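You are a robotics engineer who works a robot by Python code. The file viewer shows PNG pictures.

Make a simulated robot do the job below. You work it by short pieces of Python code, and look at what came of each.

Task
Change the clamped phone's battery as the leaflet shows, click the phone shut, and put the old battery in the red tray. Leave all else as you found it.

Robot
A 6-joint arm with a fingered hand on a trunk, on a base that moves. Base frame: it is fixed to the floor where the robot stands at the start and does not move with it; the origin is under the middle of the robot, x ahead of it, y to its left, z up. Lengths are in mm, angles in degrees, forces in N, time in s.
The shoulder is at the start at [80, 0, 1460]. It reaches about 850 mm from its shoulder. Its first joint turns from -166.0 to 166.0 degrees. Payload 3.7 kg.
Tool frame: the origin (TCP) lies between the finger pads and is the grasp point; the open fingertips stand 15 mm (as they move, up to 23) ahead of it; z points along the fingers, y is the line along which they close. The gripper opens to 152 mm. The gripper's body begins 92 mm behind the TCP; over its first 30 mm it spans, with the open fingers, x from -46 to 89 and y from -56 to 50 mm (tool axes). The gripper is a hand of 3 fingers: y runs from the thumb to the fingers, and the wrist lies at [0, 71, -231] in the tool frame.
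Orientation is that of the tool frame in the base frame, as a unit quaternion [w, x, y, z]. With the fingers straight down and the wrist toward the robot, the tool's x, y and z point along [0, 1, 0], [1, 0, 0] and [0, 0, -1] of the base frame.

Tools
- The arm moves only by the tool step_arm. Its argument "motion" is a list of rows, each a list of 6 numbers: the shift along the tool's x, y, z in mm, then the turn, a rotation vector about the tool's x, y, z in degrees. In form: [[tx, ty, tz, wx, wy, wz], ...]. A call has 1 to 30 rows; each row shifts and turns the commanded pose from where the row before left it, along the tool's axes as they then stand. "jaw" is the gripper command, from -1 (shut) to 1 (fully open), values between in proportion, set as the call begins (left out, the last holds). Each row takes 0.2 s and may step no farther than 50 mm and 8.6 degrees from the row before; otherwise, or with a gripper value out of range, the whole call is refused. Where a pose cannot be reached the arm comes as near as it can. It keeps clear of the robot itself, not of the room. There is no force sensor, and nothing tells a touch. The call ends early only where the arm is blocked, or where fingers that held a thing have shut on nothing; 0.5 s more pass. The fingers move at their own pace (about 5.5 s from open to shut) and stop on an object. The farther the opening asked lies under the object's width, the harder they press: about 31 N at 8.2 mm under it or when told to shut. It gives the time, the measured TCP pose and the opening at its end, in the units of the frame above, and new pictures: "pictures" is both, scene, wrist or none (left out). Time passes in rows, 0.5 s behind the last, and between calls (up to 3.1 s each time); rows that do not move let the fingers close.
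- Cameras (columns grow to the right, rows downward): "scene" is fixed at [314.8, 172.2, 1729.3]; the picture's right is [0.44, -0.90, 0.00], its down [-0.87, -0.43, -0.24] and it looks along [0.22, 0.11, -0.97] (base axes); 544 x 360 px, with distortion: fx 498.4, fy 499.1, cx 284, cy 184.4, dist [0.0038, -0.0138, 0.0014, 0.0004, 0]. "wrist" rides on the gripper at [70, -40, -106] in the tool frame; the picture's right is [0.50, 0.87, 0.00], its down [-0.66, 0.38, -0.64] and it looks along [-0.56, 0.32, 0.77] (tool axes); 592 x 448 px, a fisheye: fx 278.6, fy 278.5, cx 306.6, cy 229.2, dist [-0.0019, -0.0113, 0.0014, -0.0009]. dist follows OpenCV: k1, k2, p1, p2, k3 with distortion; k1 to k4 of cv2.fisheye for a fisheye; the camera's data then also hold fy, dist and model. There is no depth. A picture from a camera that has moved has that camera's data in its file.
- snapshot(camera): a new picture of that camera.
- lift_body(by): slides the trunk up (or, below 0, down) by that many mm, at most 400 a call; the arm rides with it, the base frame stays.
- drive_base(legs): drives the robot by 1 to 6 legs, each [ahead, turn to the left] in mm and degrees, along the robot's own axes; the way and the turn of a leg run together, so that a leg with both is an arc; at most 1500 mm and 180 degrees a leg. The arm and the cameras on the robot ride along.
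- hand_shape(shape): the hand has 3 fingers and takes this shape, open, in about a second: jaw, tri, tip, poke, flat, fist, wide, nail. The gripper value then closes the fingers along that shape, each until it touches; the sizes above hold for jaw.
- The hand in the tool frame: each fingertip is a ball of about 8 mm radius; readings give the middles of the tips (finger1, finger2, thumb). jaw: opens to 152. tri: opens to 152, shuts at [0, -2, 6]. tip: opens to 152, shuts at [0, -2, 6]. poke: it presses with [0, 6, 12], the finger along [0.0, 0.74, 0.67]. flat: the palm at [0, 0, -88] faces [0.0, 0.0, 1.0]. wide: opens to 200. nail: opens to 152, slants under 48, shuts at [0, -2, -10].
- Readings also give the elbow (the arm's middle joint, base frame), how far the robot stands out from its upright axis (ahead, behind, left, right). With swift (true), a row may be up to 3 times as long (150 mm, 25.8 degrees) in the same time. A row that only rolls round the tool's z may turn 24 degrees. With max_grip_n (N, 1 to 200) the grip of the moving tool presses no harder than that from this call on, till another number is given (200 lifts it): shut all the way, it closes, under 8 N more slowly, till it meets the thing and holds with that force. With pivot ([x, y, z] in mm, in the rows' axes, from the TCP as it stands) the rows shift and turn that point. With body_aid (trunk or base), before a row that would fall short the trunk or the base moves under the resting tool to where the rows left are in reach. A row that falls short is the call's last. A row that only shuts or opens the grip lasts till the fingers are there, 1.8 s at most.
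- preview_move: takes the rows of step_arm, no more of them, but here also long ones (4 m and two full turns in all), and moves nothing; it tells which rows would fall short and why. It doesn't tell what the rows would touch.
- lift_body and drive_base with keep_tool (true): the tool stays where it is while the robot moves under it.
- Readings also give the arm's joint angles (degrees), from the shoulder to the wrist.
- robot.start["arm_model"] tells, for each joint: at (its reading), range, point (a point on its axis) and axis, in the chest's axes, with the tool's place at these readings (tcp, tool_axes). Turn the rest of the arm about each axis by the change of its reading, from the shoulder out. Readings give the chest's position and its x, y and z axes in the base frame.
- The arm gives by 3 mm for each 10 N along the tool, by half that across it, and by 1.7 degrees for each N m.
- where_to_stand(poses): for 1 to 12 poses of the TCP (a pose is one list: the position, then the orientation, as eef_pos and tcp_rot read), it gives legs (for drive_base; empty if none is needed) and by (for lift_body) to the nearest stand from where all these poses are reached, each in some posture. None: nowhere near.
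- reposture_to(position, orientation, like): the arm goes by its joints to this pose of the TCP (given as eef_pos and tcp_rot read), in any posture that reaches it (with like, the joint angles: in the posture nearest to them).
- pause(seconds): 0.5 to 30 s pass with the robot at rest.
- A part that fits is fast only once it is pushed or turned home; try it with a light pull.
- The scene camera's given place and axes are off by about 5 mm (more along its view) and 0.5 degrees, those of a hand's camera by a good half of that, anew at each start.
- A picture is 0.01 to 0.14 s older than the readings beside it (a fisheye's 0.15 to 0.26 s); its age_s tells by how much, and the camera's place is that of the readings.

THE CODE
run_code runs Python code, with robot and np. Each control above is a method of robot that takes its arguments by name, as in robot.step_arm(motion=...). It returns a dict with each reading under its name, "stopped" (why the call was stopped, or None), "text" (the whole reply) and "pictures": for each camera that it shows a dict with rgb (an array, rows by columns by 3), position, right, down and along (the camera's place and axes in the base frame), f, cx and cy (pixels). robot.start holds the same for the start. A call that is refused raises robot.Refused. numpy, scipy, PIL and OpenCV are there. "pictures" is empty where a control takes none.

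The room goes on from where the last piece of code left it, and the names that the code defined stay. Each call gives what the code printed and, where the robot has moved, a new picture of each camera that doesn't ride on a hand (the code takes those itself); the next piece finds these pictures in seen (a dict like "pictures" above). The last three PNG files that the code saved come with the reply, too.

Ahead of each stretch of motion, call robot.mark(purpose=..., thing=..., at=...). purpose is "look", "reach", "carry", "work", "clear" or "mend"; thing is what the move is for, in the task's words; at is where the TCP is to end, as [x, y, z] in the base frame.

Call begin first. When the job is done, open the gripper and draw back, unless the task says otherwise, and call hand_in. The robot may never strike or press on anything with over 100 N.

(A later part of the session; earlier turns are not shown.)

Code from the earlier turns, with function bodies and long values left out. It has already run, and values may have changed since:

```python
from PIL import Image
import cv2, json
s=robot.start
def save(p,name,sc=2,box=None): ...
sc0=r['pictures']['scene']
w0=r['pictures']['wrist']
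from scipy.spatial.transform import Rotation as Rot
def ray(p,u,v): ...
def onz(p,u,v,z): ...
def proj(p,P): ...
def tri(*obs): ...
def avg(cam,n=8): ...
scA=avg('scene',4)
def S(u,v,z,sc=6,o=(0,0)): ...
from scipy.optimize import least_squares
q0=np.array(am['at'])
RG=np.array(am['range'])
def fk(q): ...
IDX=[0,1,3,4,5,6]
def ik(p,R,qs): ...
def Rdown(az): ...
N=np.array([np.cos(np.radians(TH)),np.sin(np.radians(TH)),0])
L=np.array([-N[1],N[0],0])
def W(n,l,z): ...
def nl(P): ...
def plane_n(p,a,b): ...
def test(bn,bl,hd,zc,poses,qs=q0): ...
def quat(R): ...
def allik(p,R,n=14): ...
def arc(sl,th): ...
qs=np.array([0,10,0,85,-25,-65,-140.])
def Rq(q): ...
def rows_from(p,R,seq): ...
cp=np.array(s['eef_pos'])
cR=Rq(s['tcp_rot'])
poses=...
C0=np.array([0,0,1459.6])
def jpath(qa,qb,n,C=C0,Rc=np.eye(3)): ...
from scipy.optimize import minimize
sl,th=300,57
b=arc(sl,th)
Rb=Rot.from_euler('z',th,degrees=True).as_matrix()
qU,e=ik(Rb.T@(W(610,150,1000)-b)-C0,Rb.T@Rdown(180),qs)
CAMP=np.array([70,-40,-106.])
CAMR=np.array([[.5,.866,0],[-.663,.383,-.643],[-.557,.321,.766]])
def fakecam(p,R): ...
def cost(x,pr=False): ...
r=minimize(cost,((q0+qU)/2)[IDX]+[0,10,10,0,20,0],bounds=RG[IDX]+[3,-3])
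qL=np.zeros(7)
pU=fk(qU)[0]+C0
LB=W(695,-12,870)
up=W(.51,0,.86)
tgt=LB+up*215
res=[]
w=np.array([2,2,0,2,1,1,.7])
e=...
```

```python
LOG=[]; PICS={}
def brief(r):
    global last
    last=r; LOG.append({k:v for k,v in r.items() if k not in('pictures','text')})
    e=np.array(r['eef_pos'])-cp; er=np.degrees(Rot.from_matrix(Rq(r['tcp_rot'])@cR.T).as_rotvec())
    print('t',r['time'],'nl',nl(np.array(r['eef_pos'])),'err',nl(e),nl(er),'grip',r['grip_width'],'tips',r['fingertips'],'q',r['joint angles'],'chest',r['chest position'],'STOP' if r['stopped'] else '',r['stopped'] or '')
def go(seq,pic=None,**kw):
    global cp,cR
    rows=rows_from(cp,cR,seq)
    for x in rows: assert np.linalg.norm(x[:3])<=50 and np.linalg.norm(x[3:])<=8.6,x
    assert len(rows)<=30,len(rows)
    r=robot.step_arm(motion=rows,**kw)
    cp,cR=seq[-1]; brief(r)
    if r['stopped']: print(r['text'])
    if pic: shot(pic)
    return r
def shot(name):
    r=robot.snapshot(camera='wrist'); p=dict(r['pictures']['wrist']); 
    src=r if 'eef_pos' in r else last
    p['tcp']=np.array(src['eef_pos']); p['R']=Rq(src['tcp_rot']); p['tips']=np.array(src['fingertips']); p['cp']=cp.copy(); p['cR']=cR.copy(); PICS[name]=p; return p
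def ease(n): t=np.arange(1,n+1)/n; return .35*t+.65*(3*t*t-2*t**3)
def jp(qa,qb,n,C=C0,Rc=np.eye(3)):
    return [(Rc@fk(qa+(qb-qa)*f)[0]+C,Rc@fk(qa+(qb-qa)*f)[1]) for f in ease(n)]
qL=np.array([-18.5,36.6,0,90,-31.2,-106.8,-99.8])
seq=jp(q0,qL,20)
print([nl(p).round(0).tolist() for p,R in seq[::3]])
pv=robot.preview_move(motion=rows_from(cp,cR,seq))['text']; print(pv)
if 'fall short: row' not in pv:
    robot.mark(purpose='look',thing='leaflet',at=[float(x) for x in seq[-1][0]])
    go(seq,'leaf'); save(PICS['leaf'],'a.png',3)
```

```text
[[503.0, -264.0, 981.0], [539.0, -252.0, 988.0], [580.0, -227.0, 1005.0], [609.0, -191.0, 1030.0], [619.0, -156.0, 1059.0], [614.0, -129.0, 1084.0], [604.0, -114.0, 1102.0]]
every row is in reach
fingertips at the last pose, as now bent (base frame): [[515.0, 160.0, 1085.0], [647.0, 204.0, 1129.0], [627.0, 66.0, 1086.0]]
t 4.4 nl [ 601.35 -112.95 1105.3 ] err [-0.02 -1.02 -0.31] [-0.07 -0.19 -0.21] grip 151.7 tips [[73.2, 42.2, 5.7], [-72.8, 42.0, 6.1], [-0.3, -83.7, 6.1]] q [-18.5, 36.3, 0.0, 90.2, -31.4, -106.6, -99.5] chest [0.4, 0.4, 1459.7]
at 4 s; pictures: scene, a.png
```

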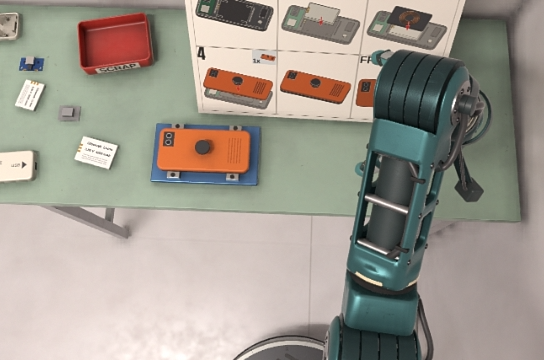

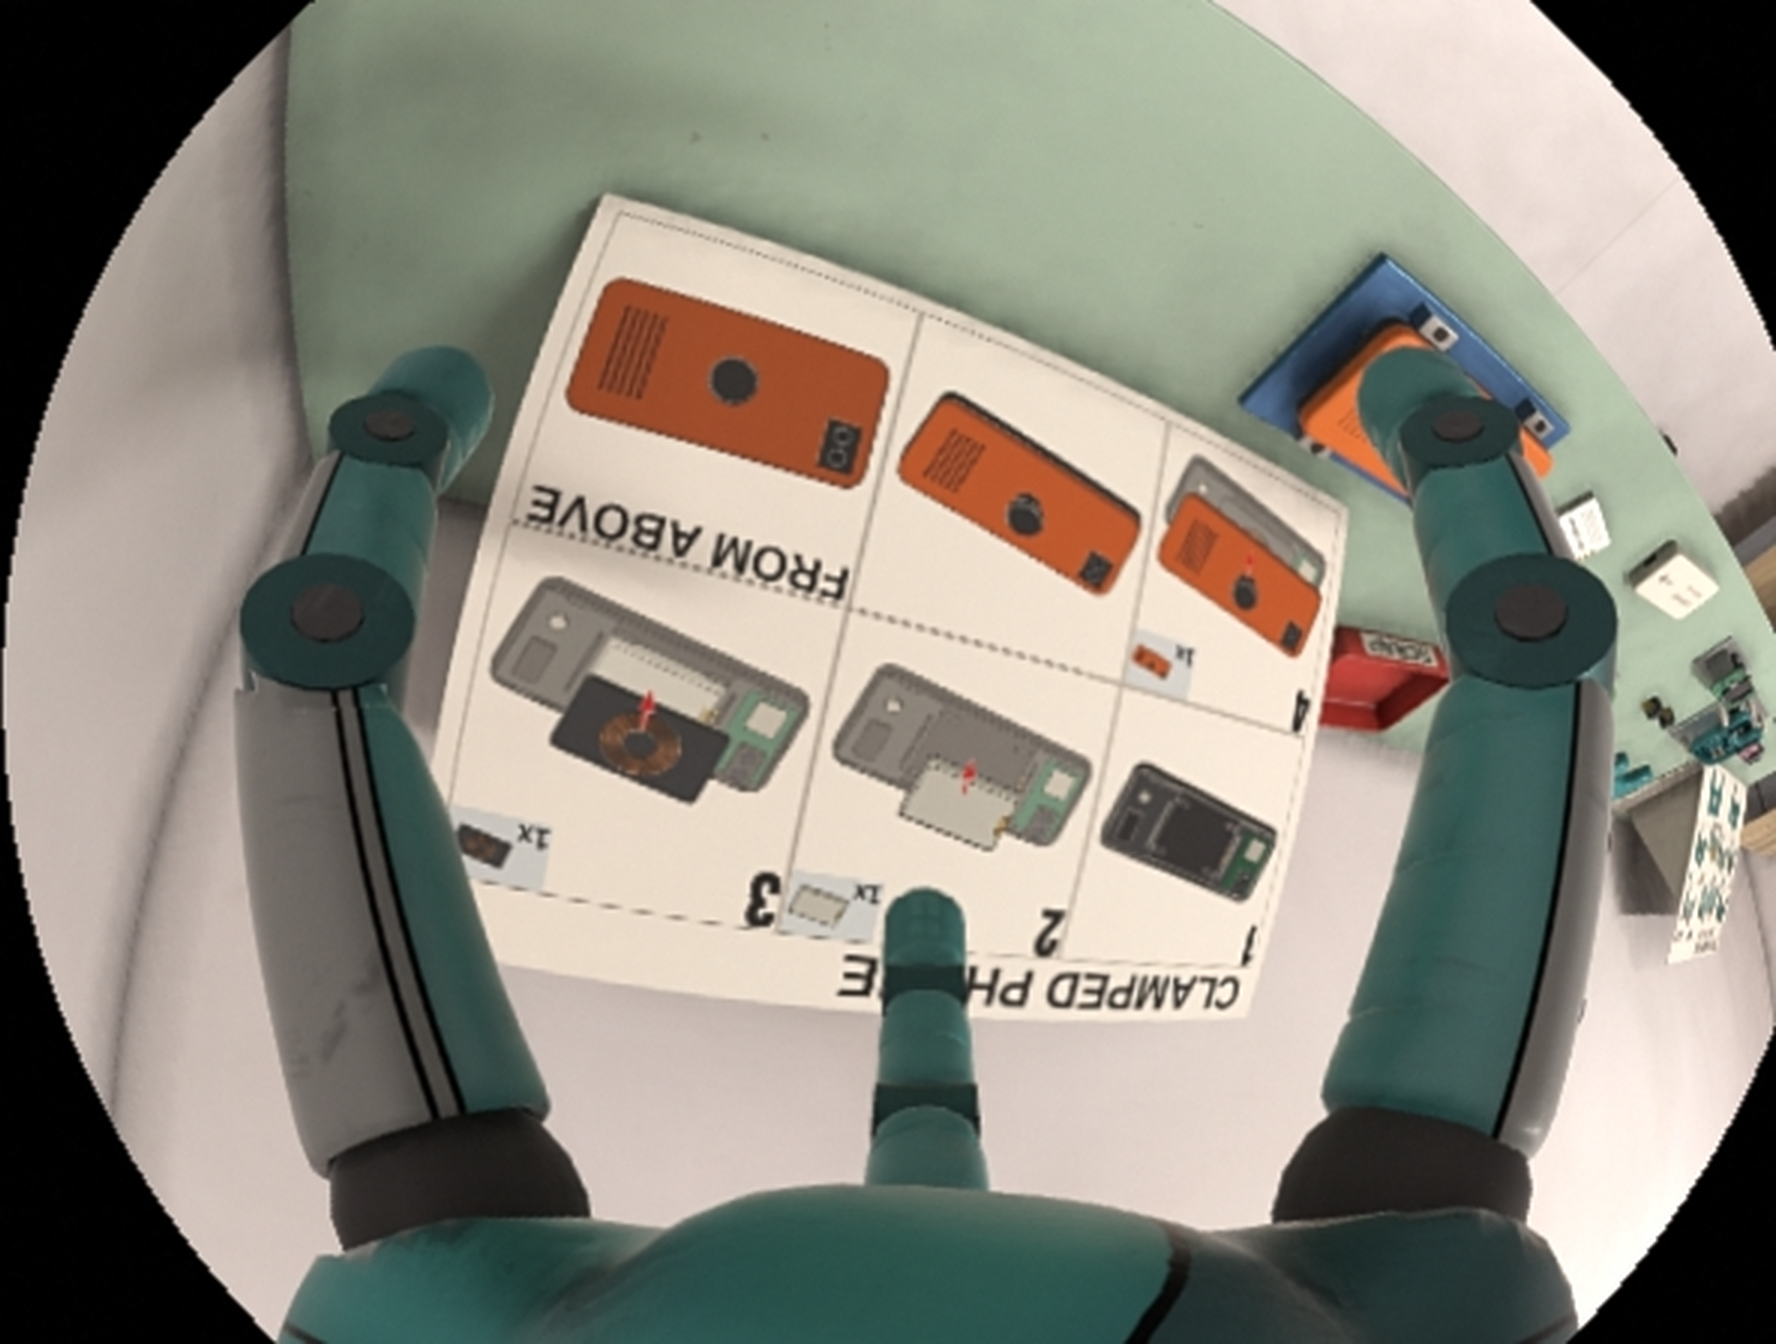

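```python
def rect(p,O,ex,ey,wmm,hmm,k=4):
    u,v=np.meshgrid((np.arange(int(wmm*k))+.5)/k,(np.arange(int(hmm*k))+.5)/k)
    uv=proj(p,O+u[...,None]*ex+v[...,None]*ey).astype(np.float32)
    return cv2.remap(p['rgb'],uv[...,0],uv[...,1],cv2.INTER_CUBIC)
pl=PICS['leaf']; pl['rgb']=avg('wrist',5)['rgb']
Image.fromarray(rect(pl,W(700,210,870)+up*330,-L,-up,450,340,4)).save('a.png')
f=lambda u,v,k:((u+.5)/k-.5,(v+.5)/k-.5)
for a,b_,c in [((1027,236),(607,194),(1285,377)),((984,98),(765,136),(1194,442)),((986,156),(696,137),(1235,429))]:
    X,e=tri((w0,*f(*a,2)),(pl,*f(*b_,3))); print(nl(X),e,nl(onz(sc0,*f(*c,3),X[2])))
for b_,c in [((1347,507),(596,339)),((1384,255),(772,553)),((1241,402),(781,381))]:
    X,e=tri((sc0,*f(*c,3)),(pl,*f(*b_,3))); print(nl(X),e)
```

```text
[ 670.71 -209.09  887.29] [0.64, 0.64] [ 683.84 -217.62  887.29]
[ 628.3  -159.64  886.25] [0.88, 0.88] [ 641.48 -162.71  886.25]
[ 638.45 -183.11  883.29] [1.0, 1.0] [ 651.46 -187.92  883.29]
[692.14 200.06 870.44] [7.82, 7.82]
[560.42  83.52 875.69] [7.19, 7.19]
[666.81  85.46 874.23] [8.41, 8.41]
at 4 s; pictures: a.png
```

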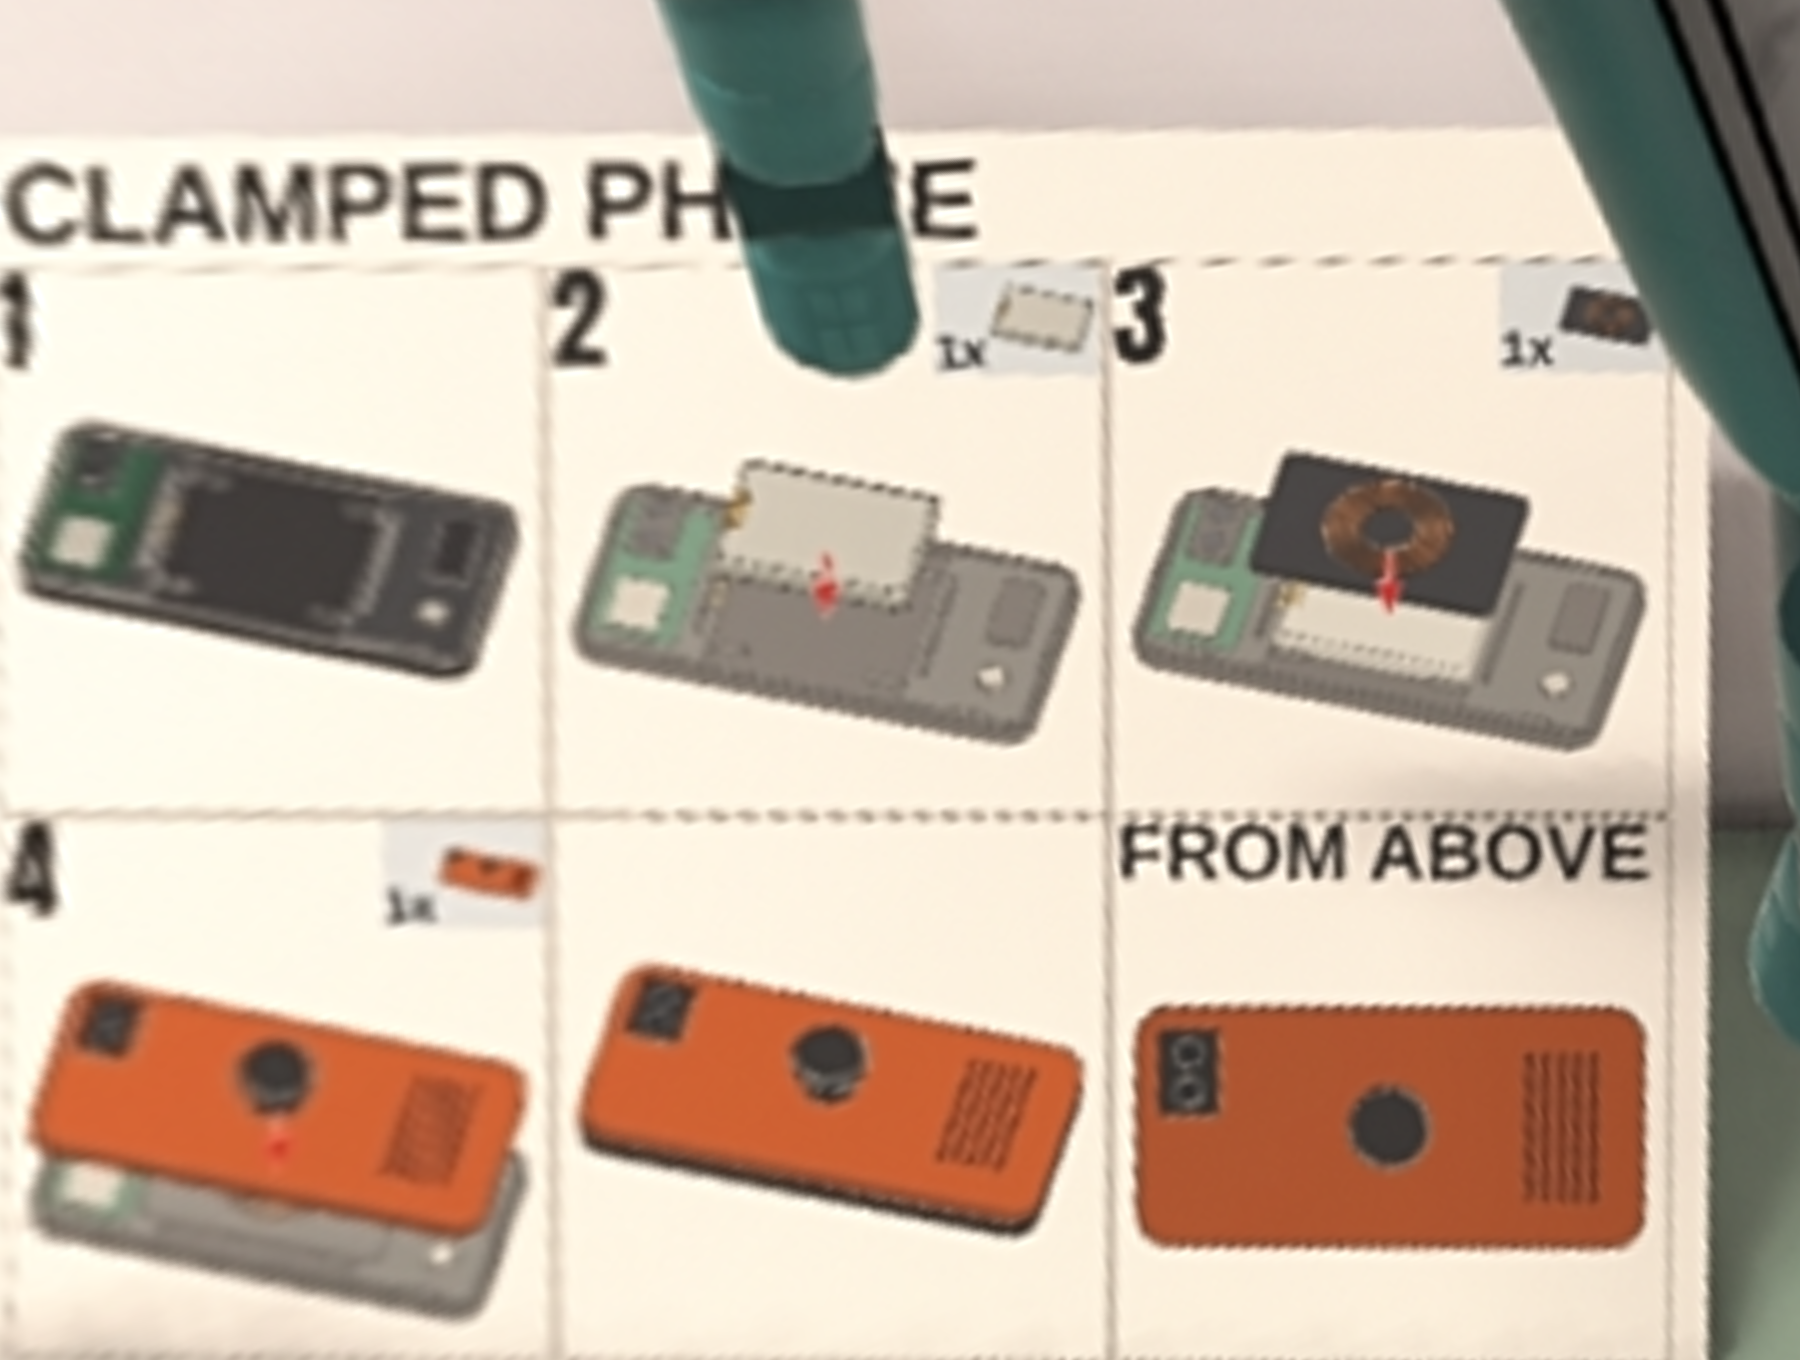

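```python
J=lambda wd: float(np.clip(wd/152*2-1,-1,1))
sl,th=295,57
b=arc(sl,th); Rb=Rot.from_euler('z',th,degrees=True).as_matrix()
qU,e=ik(Rb.T@(W(595,140,1015)-b)-C0,Rb.T@Rdown(175),qs); print(qU,e)
seq=jp(qL,qU,16)
pv=robot.preview_move(motion=rows_from(cp,cR,seq))['text']; print(pv)
if 'every row' in pv:
    robot.mark(purpose='reach',thing="phone's back cover",at=[float(x) for x in W(595,140,1015)])
    go(seq,jaw=J(90))
    r=robot.drive_base(legs=[[sl,th]]); print(r['text']); last=r
    cp=np.array(r['eef_pos']); cR=Rq(r['tcp_rot'])
    print({a:b for a,b in r['pictures']['scene'].items() if a!='rgb'})
    shot('p1'); save(PICS['p1'],'a.png',3)
```

```text
[   2.48   -8.68    0.    135.49  -34.41 -101.42 -135.26] 2.9441908894098786e-13
every row is in reach
fingertips at the last pose, as now bent (base frame): [[243.0, -69.0, 1008.0], [372.0, 0.0, 1009.0], [366.0, -146.0, 1009.0]]
t 8.1 nl [ 269.69 -199.21 1013.9 ] err [ 0.48 -0.96 -1.1 ] [ 0.21 -0.15 -0.09] grip 90.9 tips [[45.3, 26.8, 5.8], [-45.7, 26.8, 6.1], [0.6, -54.8, 6.9]] q [2.6, -8.8, 0.0, 135.5, -34.2, -101.2, -135.1] chest [0.4, 0.3, 1459.7]  
time: 11.1
eef_pos: [487.9, 369.0, 1014.8]
tcp_rot: [0.001, -0.675, 0.738, 0.002]
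grip_width: 90.9
shape: jaw
fingertips: [[45.3, 26.8, 5.8], [-45.7, 26.8, 6.1], [0.6, -54.8, 6.9]]
joint angles: [2.7, -8.6, 0.0, 135.4, -34.2, -101.3, -135.2]
elbow: [283.7, 185.6, 1115.3]
trunk travel left (down, up): [-820.0, 20.0]
robot x, y, heading: [252.8, 136.6, 57.2]
stands out: [378.0, 268.0, 304.0, 304.0]
chest position: [249.8, 133.8, 1460.4]
chest axes: [[0.5445, 0.8388, 0.0012], [-0.8388, 0.5445, 0.0001], [-0.0005, -0.0011, 1.0]]
{'position': array([ 314.8,  172.2, 1729.3]), 'right': array([ 0.44, -0.9 ,  0.  ]), 'down': array([-0.87, -0.43, -0.24]), 'along': array([ 0.22,  0.11, -0.97]), 'f': 498.4, 'cx': 284.0, 'cy': 184.4, 'fy': 499.1, 'dist': array([ 0.  , -0.01,  0.  ,  0.  ,  0.  ]), 'model': 'radial', 'age_s': 0.093}
at 11 s; pictures: scene, a.png
```

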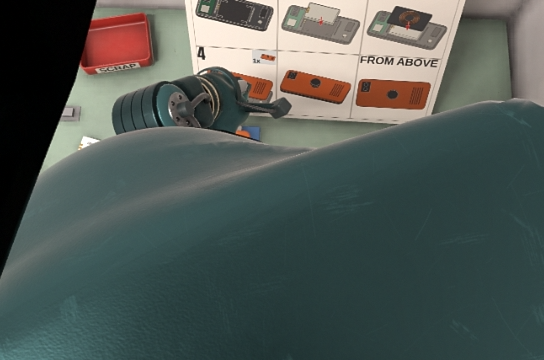

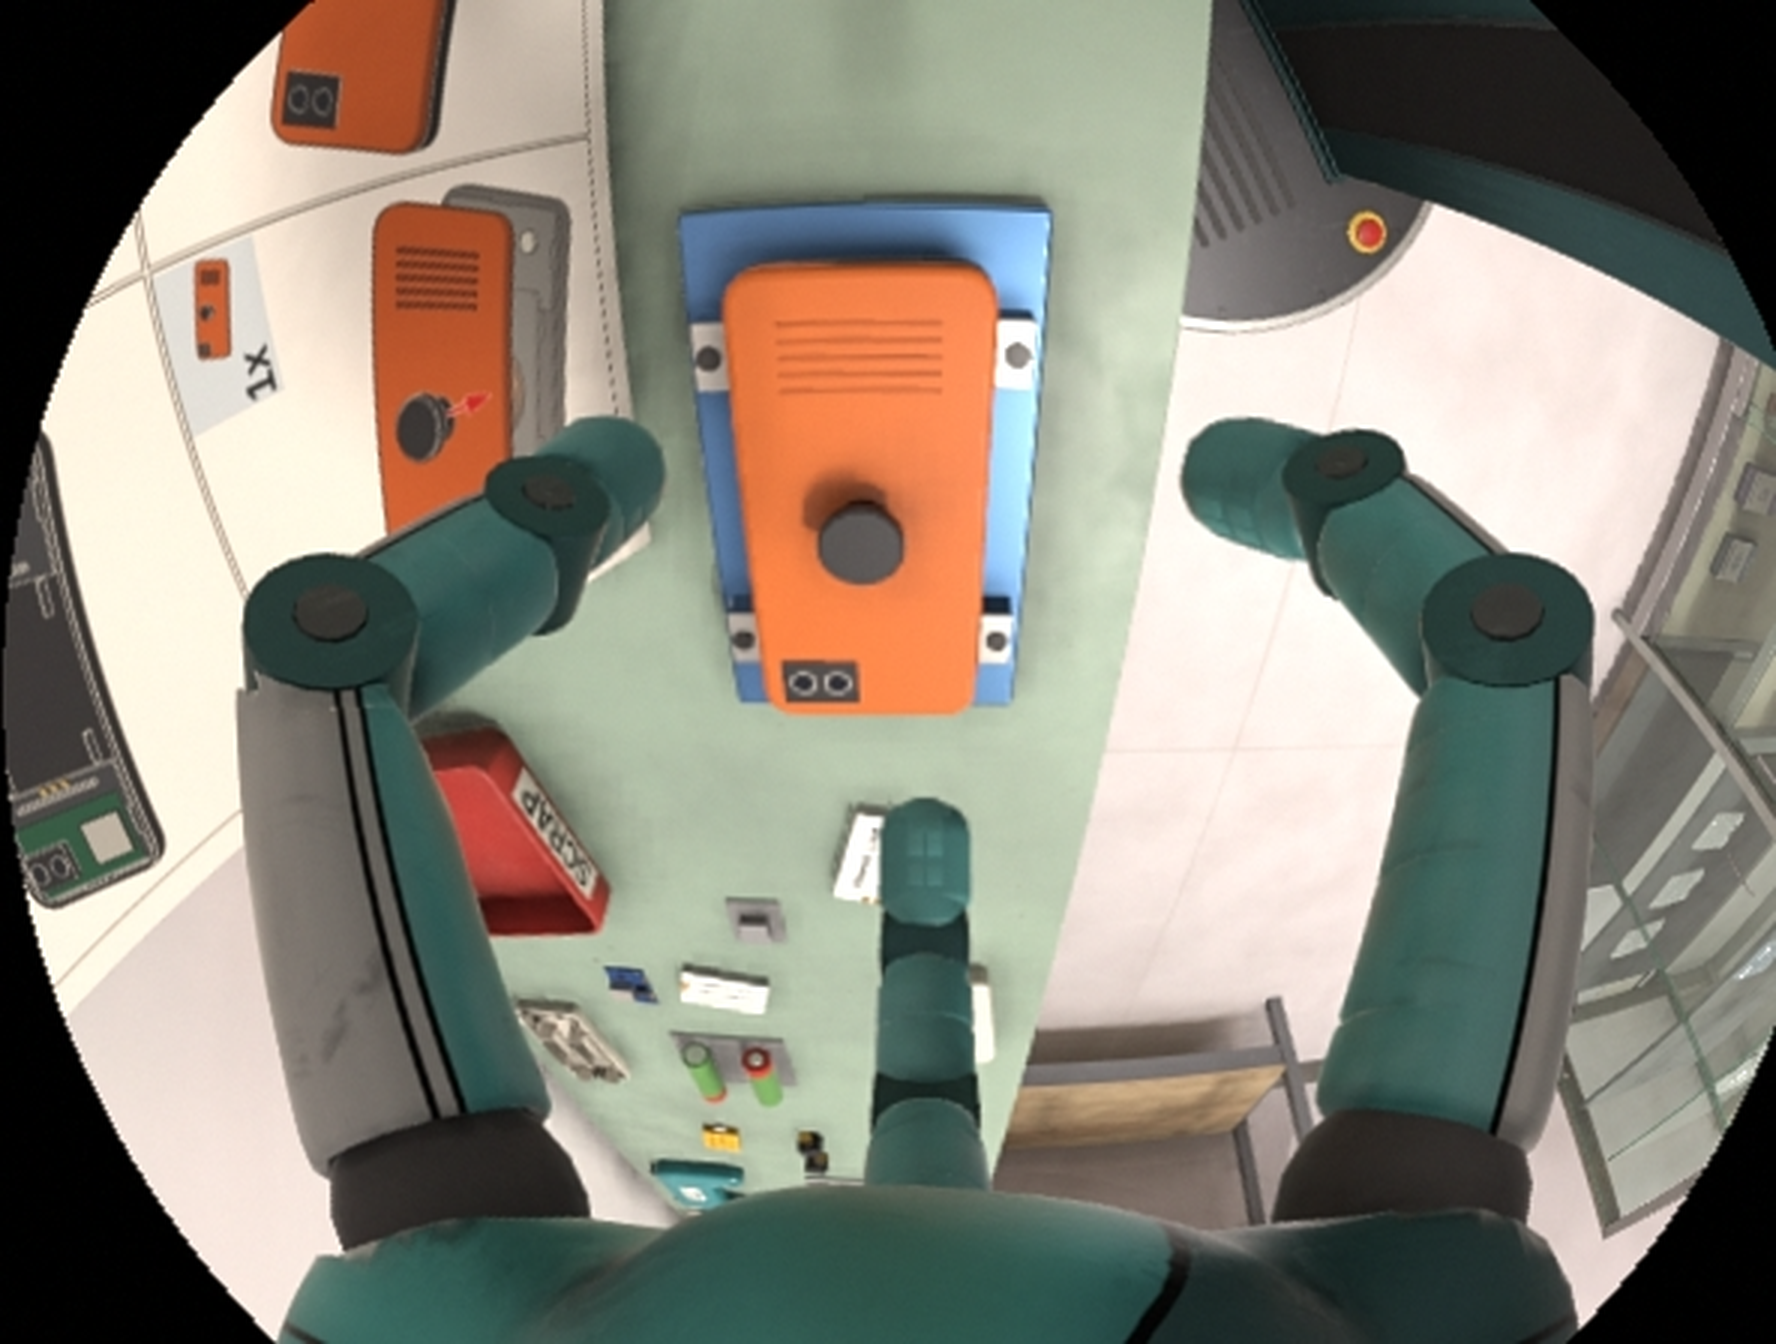

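```python
from PIL import ImageDraw
PICS['w0']=dict(w0,tcp=np.array(s['eef_pos']),R=Rq(s['tcp_rot'])); PICS['sc']=scA
def zoom(p,box,k,step=10):
    im=Image.fromarray(p['rgb']).crop(box); im=im.resize((im.width*k,im.height*k),Image.BICUBIC); d=ImageDraw.Draw(im)
    for x in range((box[0]//step+1)*step,box[2],step):
        X=(x-box[0]+.5)*k; d.line([X,0,X,8],fill='yellow'); d.text((X+2,8),str(x),fill='red')
        for y in range((box[1]//step+1)*step,box[3],step):
            Y=(y-box[1]+.5)*k; d.line([X-2,Y,X+2,Y],fill='cyan'); d.line([X,Y-2,X,Y+2],fill='cyan')
    for y in range((box[1]//step+1)*step,box[3],step): d.text((2,(y-box[1]+.5)*k-5),str(y),fill='red')
    return im
def blob(p,u,v,rad,dark=True,it=3):
    g=p['rgb'].astype(float).mean(2); g=-g if dark else g
    Y,X=np.mgrid[:g.shape[0],:g.shape[1]]
    for _ in range(it):
        m=np.hypot(X-u,Y-v)<=rad; lo,hi=np.percentile(g[m],15),g[m].max()
        wgt=np.clip((g-lo)/(hi-lo)-.25,0,.5)*m; u,v=(wgt*X).sum()/wgt.sum(),(wgt*Y).sum()/wgt.sum()
    return float(u),float(v)
p1=PICS['p1']
OBS={}
def ob(name,pic,u,v,k=1,rad=None):
    u,v=f(u,v,k)
    if rad: u,v=blob(PICS[pic],u,v,rad)
    OBS.setdefault(name,{})[pic]=(u,v)
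for n_,a,b_ in [('sFR',(708,358),(1412,768)),('sNR',(1018,355),(1393,1059)),('sFL',(743,639),(1066,756)),('sNL',(996,640),(1038,1047))]:
    ob(n_,'p1',*a,3,5); ob(n_,'sc',*b_,6)
ob('sNR','leaf',1439,333,3); ob('sNL','leaf',1540,425,3)
ob('lens1','p1',803,683,3); ob('lens2','p1',838,683,3); ob('lens1','sc',1014,812,6); ob('lens2','sc',1008,853,6)
ob('knob','p1',860,543,3); ob('knob','sc',1213,884,6)
ob('lBR','w0',1027,236,2); ob('lBR','leaf',607,194,3); ob('lBR','sc',1285,377,3)
ob('m1','w0',984,98,2); ob('m1','leaf',765,136,3); ob('m1','sc',1194,442,3)
ob('m2','w0',986,156,2); ob('m2','leaf',696,137,3); ob('m2','sc',1235,429,3)
ob('lBL','leaf',1347,507,3); ob('lBL','sc',1192,678,6); ob('lBL','p1',651,541,3)
ob('x1','leaf',1121,686,3); ob('x1','p1',148,273,3); ob('x1','sc',180*6+583,302,6)
ob('x0','leaf',1169,422,3); ob('x0','p1',588,136,3); ob('x0','sc',180*6+578,683,6)
for n_,o in OBS.items():
    X,e=tri(*[(PICS[k],*uv) for k,uv in o.items()]); 
    ww=[(PICS[k],*uv) for k,uv in o.items() if k!='sc']
    print(n_,nl(X),e, (nl(tri(*ww)[0]),tri(*ww)[1]) if len(ww)>1 else '')
def camcorr(p,x):
    c=dict(p); A=np.array([p['right'],p['down'],p['along']]).T
    c['position']=np.array(p['position'])+A@x[:3]; B=A@Rot.from_rotvec(np.radians(x[3:6])).as_matrix()
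    c['right'],c['down'],c['along']=B.T; return c
XW=np.zeros(6); XS=np.zeros(6); PTS={}; XP={}
def BA(pr=True,sp=(.4,.06)):
    global XW,XS,PTS,XP
    names=[n for n in OBS if len(OBS[n])>1]; pics=sorted({k for n in names for k in OBS[n] if k!='sc'})
    x0=np.r_[XW,XS,np.zeros(6*len(pics)),np.concatenate([tri(*[(PICS[k],*uv) for k,uv in OBS[n].items()])[0] for n in names])]
    o=12+6*len(pics)
    def fun(x,det=False):
        cams={k:camcorr(camcorr(PICS[k],x[:6]),x[12+6*i:18+6*i]) for i,k in enumerate(pics)}; cams['sc']=camcorr(PICS['sc'],x[6:12])
        res=[x[:6]/[1,2,2.5,.25,.25,.25],x[6:12]/[4,4,7,.45,.45,.45],(x[12:o].reshape(-1,6)/([sp[0]]*3+[sp[1]]*3)).ravel()]
        P=x[o:].reshape(-1,3); pj={k:proj(c,P) for k,c in cams.items()}
        for i,n in enumerate(names):
            e={k:(pj[k][i]-uv) for k,uv in OBS[n].items()}; res+= [v/.4 for v in e.values()]
            if det: print(n,nl(P[i]),{k:round(float(np.linalg.norm(v)),1) for k,v in e.items()})
        return np.concatenate(res)
    r=least_squares(fun,x0,loss='soft_l1',f_scale=2); x=r.x
    XW,XS=x[:6],x[6:12]; PTS={n:x[o+3*i:o+3*i+3] for i,n in enumerate(names)}; XP={k:x[12+6*i:18+6*i] for i,k in enumerate(pics)}
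    sd=np.sqrt(np.diag(np.linalg.inv(r.jac.T@r.jac)))
    print('XW',XW,'sd',sd[:6],'XS',XS)
    if pr: fun(x,True)
BA()
def C(k,own=False):
    c=camcorr(PICS[k],XS if k=='sc' else XW)
    return camcorr(c,XP[k]) if own and k in XP else c
def ikw(P,R,q=None):
    Rc=np.array(last['chest axes']).T; return ik(Rc.T@(P-np.array(last['chest position'])),Rc.T@R,last['joint angles'] if q is None else q)
for P,az in [(W(612,180,915),150),(W(612,180,960),150),(W(600,-135,905),150),(W(600,-135,950),150),(W(600,20,885),165),(W(805,360,890),204)]: print(nl(P),az,ikw(P,Rdown(az)))
```

```text
sFR [651.38 122.32 922.42] [3.33, 3.33] 
sNR [569.23 128.41 888.82] [1.91, 7.76, 7.13] (array([565.6 , 134.15, 878.41]), [1.53, 1.53])
sFL [658.31 227.3  900.17] [4.46, 4.46] 
sNL [568.49 231.22 888.59] [1.71, 8.58, 8.3] (array([564.55, 246.45, 872.26]), [1.29, 1.29])
lens1 [637.17 238.15 910.  ] [4.44, 4.44] 
lens2 [625.23 238.79 909.13] [4.26, 4.26] 
knob [614.22 176.06 924.04] [3.4, 3.4] 
lBR [ 683.43 -214.25  874.58] [4.34, 4.7, 8.06] (array([ 670.71, -209.09,  887.29]), [0.64, 0.64])
m1 [ 637.67 -160.71  876.55] [4.15, 4.19, 7.63] (array([ 628.3 , -159.64,  886.25]), [0.88, 0.88])
m2 [ 649.   -185.75  871.76] [4.27, 4.22, 7.58] (array([ 638.45, -183.11,  883.29]), [1.0, 1.0])
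lBL [691.5  201.06 870.98] [7.31, 8.57, 2.3] (array([692.09, 210.19, 860.11]), [2.5, 2.5])
x1 [759.56  59.67 988.98] [6.68, 1.51, 7.96] (array([751.72,  60.05, 991.27]), [1.73, 1.73])
x0 [692.5   59.33 877.78] [6.81, 1.96, 8.51] (array([689.66,  61.6 , 874.78]), [2.59, 2.59])
XW [-0.5   0.38  3.16  0.12 -0.24  0.36] sd [0.81 1.5  1.66 0.18 0.2  0.18] XS [ 1.59  4.37 -0.16 -0.34 -0.48 -0.24]
sFR [659.84 134.84 878.01] {'p1': 0.0, 'sc': 0.1}
sNR [568.28 133.95 880.37] {'p1': 0.2, 'sc': 0.4, 'leaf': 0.2}
sFL [659.3  238.99 880.58] {'p1': 0.1, 'sc': 0.2}
sNL [568.2  239.4  879.57] {'p1': 0.3, 'sc': 0.3, 'leaf': 0.5}
lens1 [636.93 249.93 891.72] {'p1': 0.0, 'sc': 0.1}
lens2 [624.53 250.78 890.56] {'p1': 0.0, 'sc': 0.0}
knob [613.96 187.5  900.62] {'p1': 0.0, 'sc': 0.1}
lBR [ 678.1  -212.33  876.51] {'w0': 0.2, 'leaf': 0.8, 'sc': 0.6}
m1 [ 637.29 -159.92  870.58] {'w0': 0.1, 'leaf': 0.2, 'sc': 0.3}
m2 [ 647.02 -184.84  868.71] {'w0': 0.0, 'leaf': 0.1, 'sc': 0.2}
lBL [693.13 207.1  862.7 ] {'leaf': 0.2, 'sc': 0.5, 'p1': 0.4}
x1 [756.99  60.93 986.92] {'leaf': 0.2, 'p1': 0.2, 'sc': 0.4}
x0 [691.87  62.05 873.08] {'leaf': 0.4, 'p1': 0.2, 'sc': 0.1}
[612. 180. 915.] 150 (array([  -5.06,   -2.93,    0.  ,  106.52,  -41.  , -101.75,  -97.33]), np.float64(2.72967007596764e-12))
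[612. 180. 960.] 150 (array([  -5.06,   -1.49,    0.  ,  114.92,  -42.82, -109.08, -104.14]), np.float64(4.873544546937152e-13))
[ 600. -135.  905.] 150 (array([  67.31,   -7.7 ,    0.  ,  109.23,  -14.01,  -63.93, -158.44]), np.float64(1.3662561373829699e-13))
[ 600. -135.  950.] 150 (array([  67.3 ,   -6.52,    0.  ,  117.99,  -13.11,  -73.59, -160.93]), np.float64(2.0425119049690682e-11))
[600.  20. 885.] 165 (array([  33.  ,  -17.42,    0.  ,  113.12,  -26.52,  -65.16, -136.36]), np.float64(6.297126946766248e-13))
[805. 360. 890.] 204 (array([  -4.55,   38.02,    0.  ,   38.94,  -31.79,  -48.05, -126.99]), np.float64(2.355832226573684e-13))
at 11 s; pictures: none, as the robot has not moved
```

```python
from scipy.spatial.transform import Slerp
def path(wps,step=25,astep=6,blend=25,nmin=2):
    # wps: list of (p,R); rounded corners, eased
    P=[cp]+[w[0] for w in wps]; Rs=[cR]+[w[1] for w in wps]
    d=[max(np.linalg.norm(P[i+1]-P[i]),np.degrees(Rot.from_matrix(Rs[i].T@Rs[i+1]).magnitude())*step/astep,1e-3) for i in range(len(wps))]
    sN=np.r_[0,np.cumsum(d)]; sl_=Slerp(sN,Rot.from_matrix(np.array(Rs))); P=np.array(P)
    lin=lambda t: np.array([np.interp(t,sN,P[:,j]) for j in range(3)])
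    def pos(t):
        for i in range(1,len(P)-1):
            b_=min(blend,d[i-1]/2,d[i]/2)
            if abs(t-sN[i])<b_:
                u=(t-sN[i]+b_)/(2*b_); return (1-u)**2*lin(sN[i]-b_)+2*u*(1-u)*P[i]+u*u*lin(sN[i]+b_)
        return lin(t)
    n=min(30,max(nmin,int(np.ceil(sN[-1]/step))))
    return [(pos(t),sl_(min(t,sN[-1])).as_matrix()) for t in ease(n)*sN[-1]]
def mark(p,t,at): robot.mark(purpose=p,thing=t,at=[float(x) for x in at])
mark('reach',"knob of the phone's back cover",W(614,187,902))
go(path([(W(614,186,938),Rdown(150))],step=16,astep=5),'p2',jaw=J(56))
zoom(PICS['p2'],(150,0,470,340),5,20).save('a.png')
```

```text
t 12.8 nl [613.11 185.13 939.3 ] err [-0.89 -0.87  1.3 ] [-0.13  0.1   0.  ] grip 55.3 tips [[30.5, 18.2, 5.8], [-30.8, 18.7, 5.3], [0.3, -36.2, 5.9]] q [-5.6, -1.5, 0.0, 110.3, -42.0, -106.0, -100.5] chest [249.6, 135.1, 1459.5]
at 13 s; pictures: scene, a.png
```

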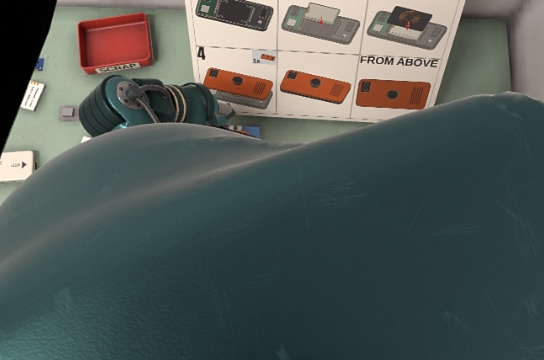

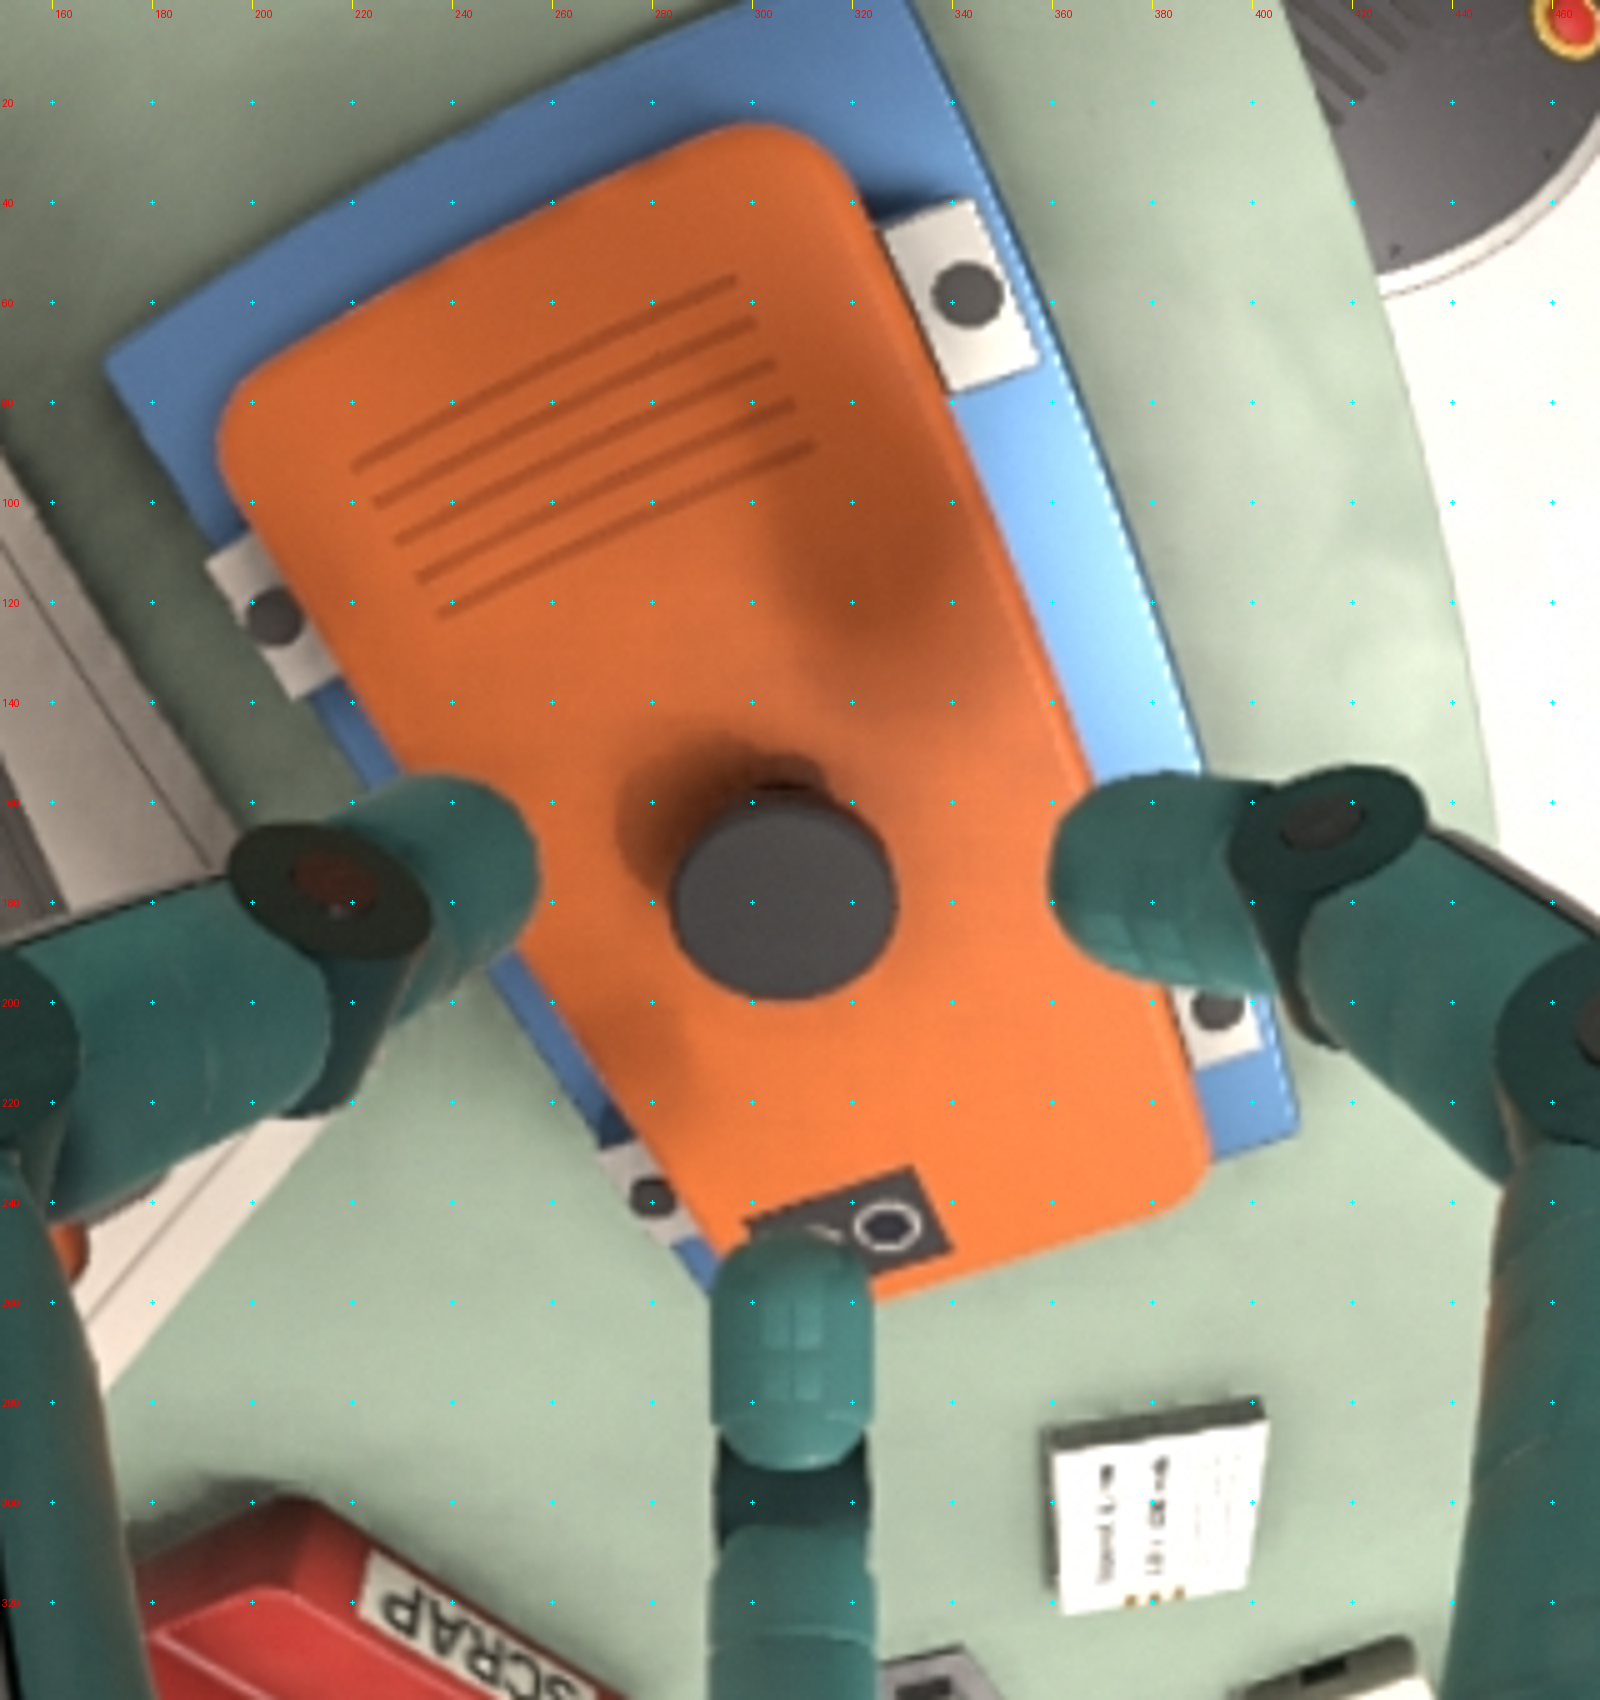

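```python
def obz(name,pic,u,v,box,k,rad=None):
    u,v=f(u,v,k); ob(name,pic,u+box[0],v+box[1],1,rad)
bx=(150,0)
for n_,uv in dict(sNR=(968,295),sFR=(274,617),sFL=(652,1198),sNL=(1217,1009),lens2=(887,1226),knob=(784,903),
   g1N=(736,277),g1F=(352,468),g5N=(815,442),g5F=(438,616),cNRa=(972,199),cNRb=(1038,364),cFRa=(205,563),cFRb=(295,700),cNLb=(1263,1047),cFLa=(596,1152),
   camA=(912,1166),camB=(955,1249),bFR=(1053,1451),bNR=(1267,1419),bNL=(1248,1587),bFL=(1061,1615)).items(): obz(n_,'p2',*uv,bx,5)
for n_,uv in dict(bFL=(502,815),bFR=(712,872),bNR=(657,1016),bNL=(445,955),camA=(1041,881),camB=(976,876)).items(): ob(n_,'sc',*uv,6)
zoom(p1,(220,60,360,310),7,10).save('a.png')
```

```text
at 13 s; pictures: a.png
```

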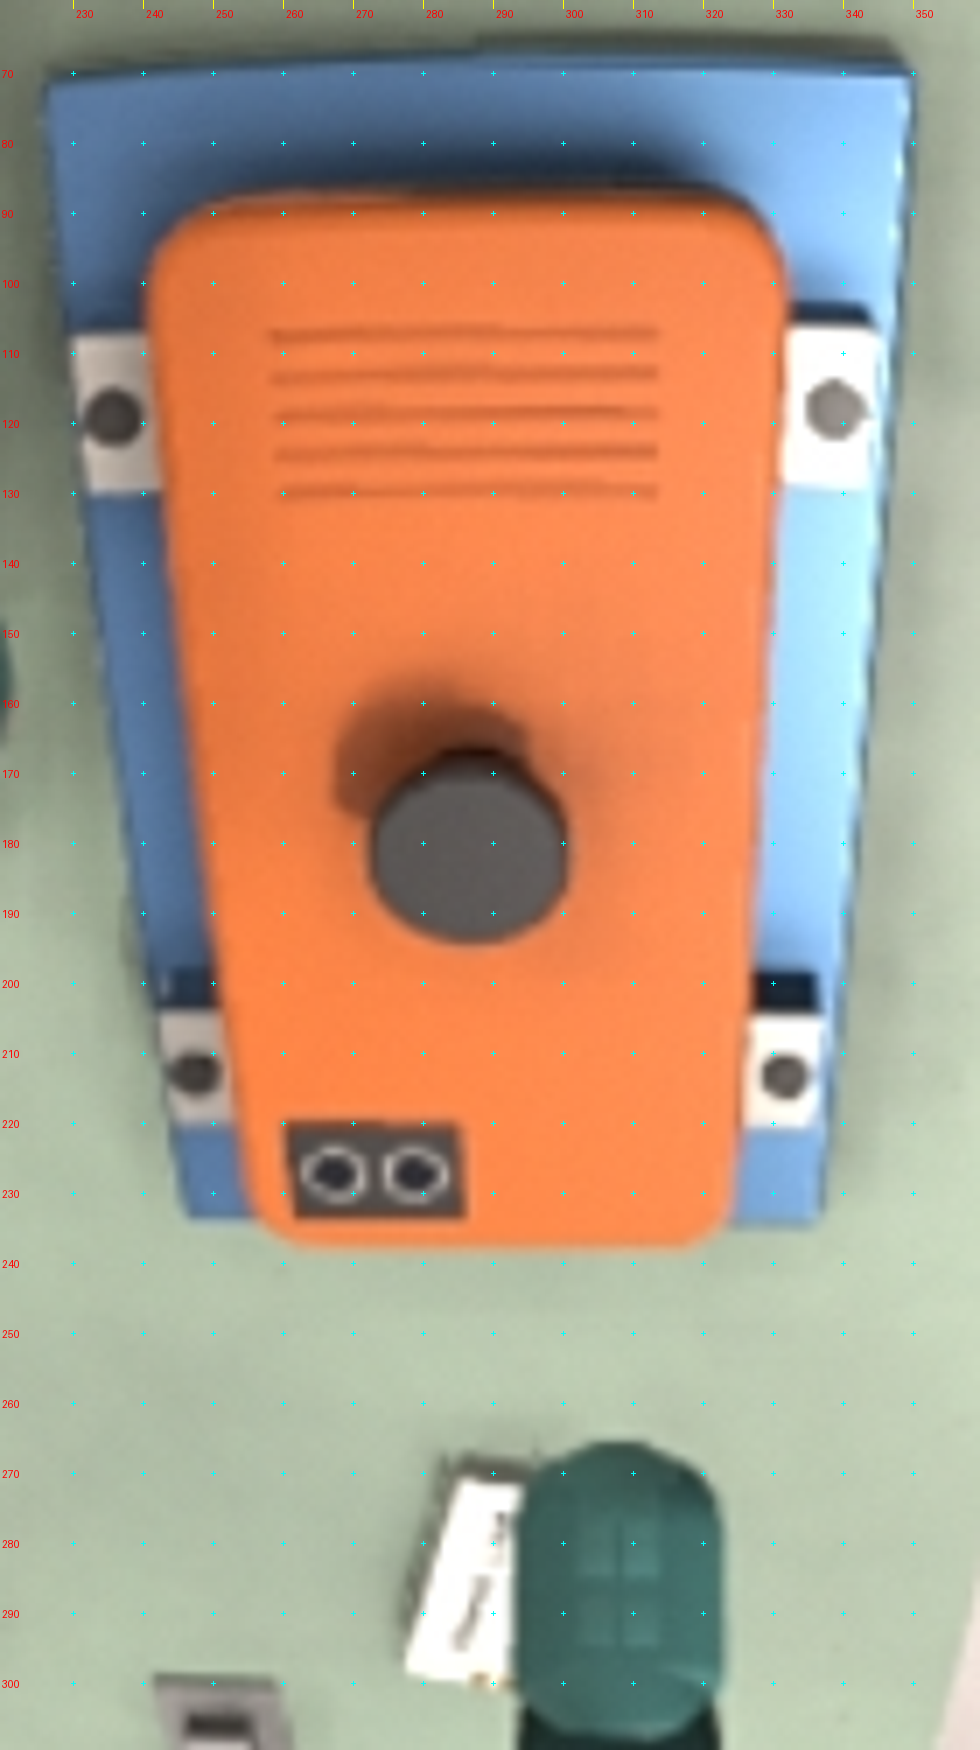

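```python
for n_,uv in dict(g1N=(659,333),g1F=(269,337),g5N=(657,491),g5F=(278,493),cNRa=(879,326),cNRb=(867,488),cFRa=(71,336),cFRb=(90,493),cNLb=(816,1128),cFLa=(160,1012),
   camA=(459,1123),camB=(467,1219),bFR=(459,1478),bFL=(404,1672),knob=(470,852),lens1=(333,1174),lens2=(415,1174)).items(): obz(n_,'p1',*uv,(220,60),7)
BA()
def top(k,n0,n1,l0,l1,z,kk=6,own=True,grid=10):
    c=C(k,own) if isinstance(k,str) else k
    im=Image.fromarray(rect(c,W(n1,l1,z),-L,-N,l1-l0,n1-n0,kk)); d=ImageDraw.Draw(im)
    if grid:
      for l_ in range(int(np.ceil(l0/grid)*grid),int(l1),grid):
        X=(l1-l_)*kk; d.text((X-8,2),str(l_),fill='red')
        for n_ in range(int(np.ceil(n0/grid)*grid),int(n1),grid):
            Y=(n1-n_)*kk; d.line([X-2,Y,X+2,Y],fill='cyan'); d.line([X,Y-2,X,Y+2],fill='cyan')
      for n_ in range(int(np.ceil(n0/grid)*grid),int(n1),grid): d.text((2,(n1-n_)*kk-5),str(n_),fill='red')
    return im
def stack(*ims,h=False):
    a=[np.array(i) for i in ims]; return Image.fromarray(np.concatenate(a,1 if h else 0))
stack(top('p2',555,675,85,290,PTS['knob'][2]),top('p1',555,675,85,290,PTS['g1N'][2])).save('a.png')
```

```text
XW [-0.26  0.11  3.09  0.17 -0.37  0.44] sd [0.72 1.4  1.63 0.17 0.18 0.17] XS [ 0.64  4.07  0.5  -0.36 -0.39  0.09]
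sFR [659.9  133.21 879.08] {'p1': 0.2, 'sc': 0.3, 'p2': 0.2}
sNR [568.54 133.84 879.8 ] {'p1': 0.5, 'sc': 0.7, 'leaf': 0.3, 'p2': 0.5}
sFL [660.51 238.15 879.53] {'p1': 0.2, 'sc': 0.0, 'p2': 0.1}
sNL [569.41 238.92 879.61] {'p1': 0.3, 'sc': 0.4, 'leaf': 0.7, 'p2': 0.4}
lens1 [638.3  249.13 890.91] {'p1': 0.0, 'sc': 0.1}
lens2 [626.07 249.98 889.6 ] {'p1': 0.3, 'sc': 0.1, 'p2': 0.2}
knob [614.35 186.43 902.49] {'p1': 0.5, 'sc': 0.0, 'p2': 0.3}
lBR [ 675.78 -212.24  878.84] {'w0': 0.2, 'leaf': 0.7, 'sc': 0.7}
m1 [ 635.64 -160.27  872.88] {'w0': 0.1, 'leaf': 0.2, 'sc': 0.4}
m2 [ 645.01 -184.96  871.3 ] {'w0': 0.0, 'leaf': 0.2, 'sc': 0.3}
lBL [693.8  205.72 862.74] {'leaf': 0.3, 'sc': 0.3, 'p1': 0.4}
x1 [756.92  59.66 986.85] {'leaf': 0.2, 'p1': 0.2, 'sc': 0.4}
x0 [691.85  60.92 873.4 ] {'leaf': 0.5, 'p1': 0.3, 'sc': 0.1}
g1N [590.58 121.71 887.22] {'p2': 0.2, 'p1': 0.4}
g1F [637.44 121.25 888.36] {'p2': 0.0, 'p1': 0.0}
g5N [590.65 142.17 887.72] {'p2': 0.1, 'p1': 0.2}
g5F [637.63 141.66 888.52] {'p2': 0.0, 'p1': 0.0}
cNRa [562.61 124.1  871.9 ] {'p2': 0.1, 'p1': 0.1}
cNRb [563.62 144.95 877.09] {'p2': 0.2, 'p1': 0.3}
cFRa [665.03 122.41 876.89] {'p2': 0.1, 'p1': 0.1}
cFRb [664.93 144.51 876.62] {'p2': 0.1, 'p1': 0.1}
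cNLb [565.63 238.81 891.83] {'p2': 0.1, 'p1': 0.2}
cFLa [664.86 227.6  877.73] {'p2': 0.2, 'p1': 0.3}
camA [618.36 239.73 890.25] {'p2': 0.1, 'sc': 0.4, 'p1': 0.2}
camB [618.41 258.79 889.7 ] {'p2': 0.2, 'sc': 0.2, 'p1': 0.3}
bFR [624.98 345.77 866.1 ] {'p2': 0.3, 'sc': 0.1, 'p1': 0.5}
bNR [580.23 357.52 865.33] {'p2': 0.2, 'sc': 0.4}
bNL [596.07 423.2  866.21] {'p2': 0.0, 'sc': 0.1}
bFL [641.2  411.8  866.18] {'p2': 0.5, 'sc': 0.1, 'p1': 0.5}
at 13 s; pictures: a.png
```

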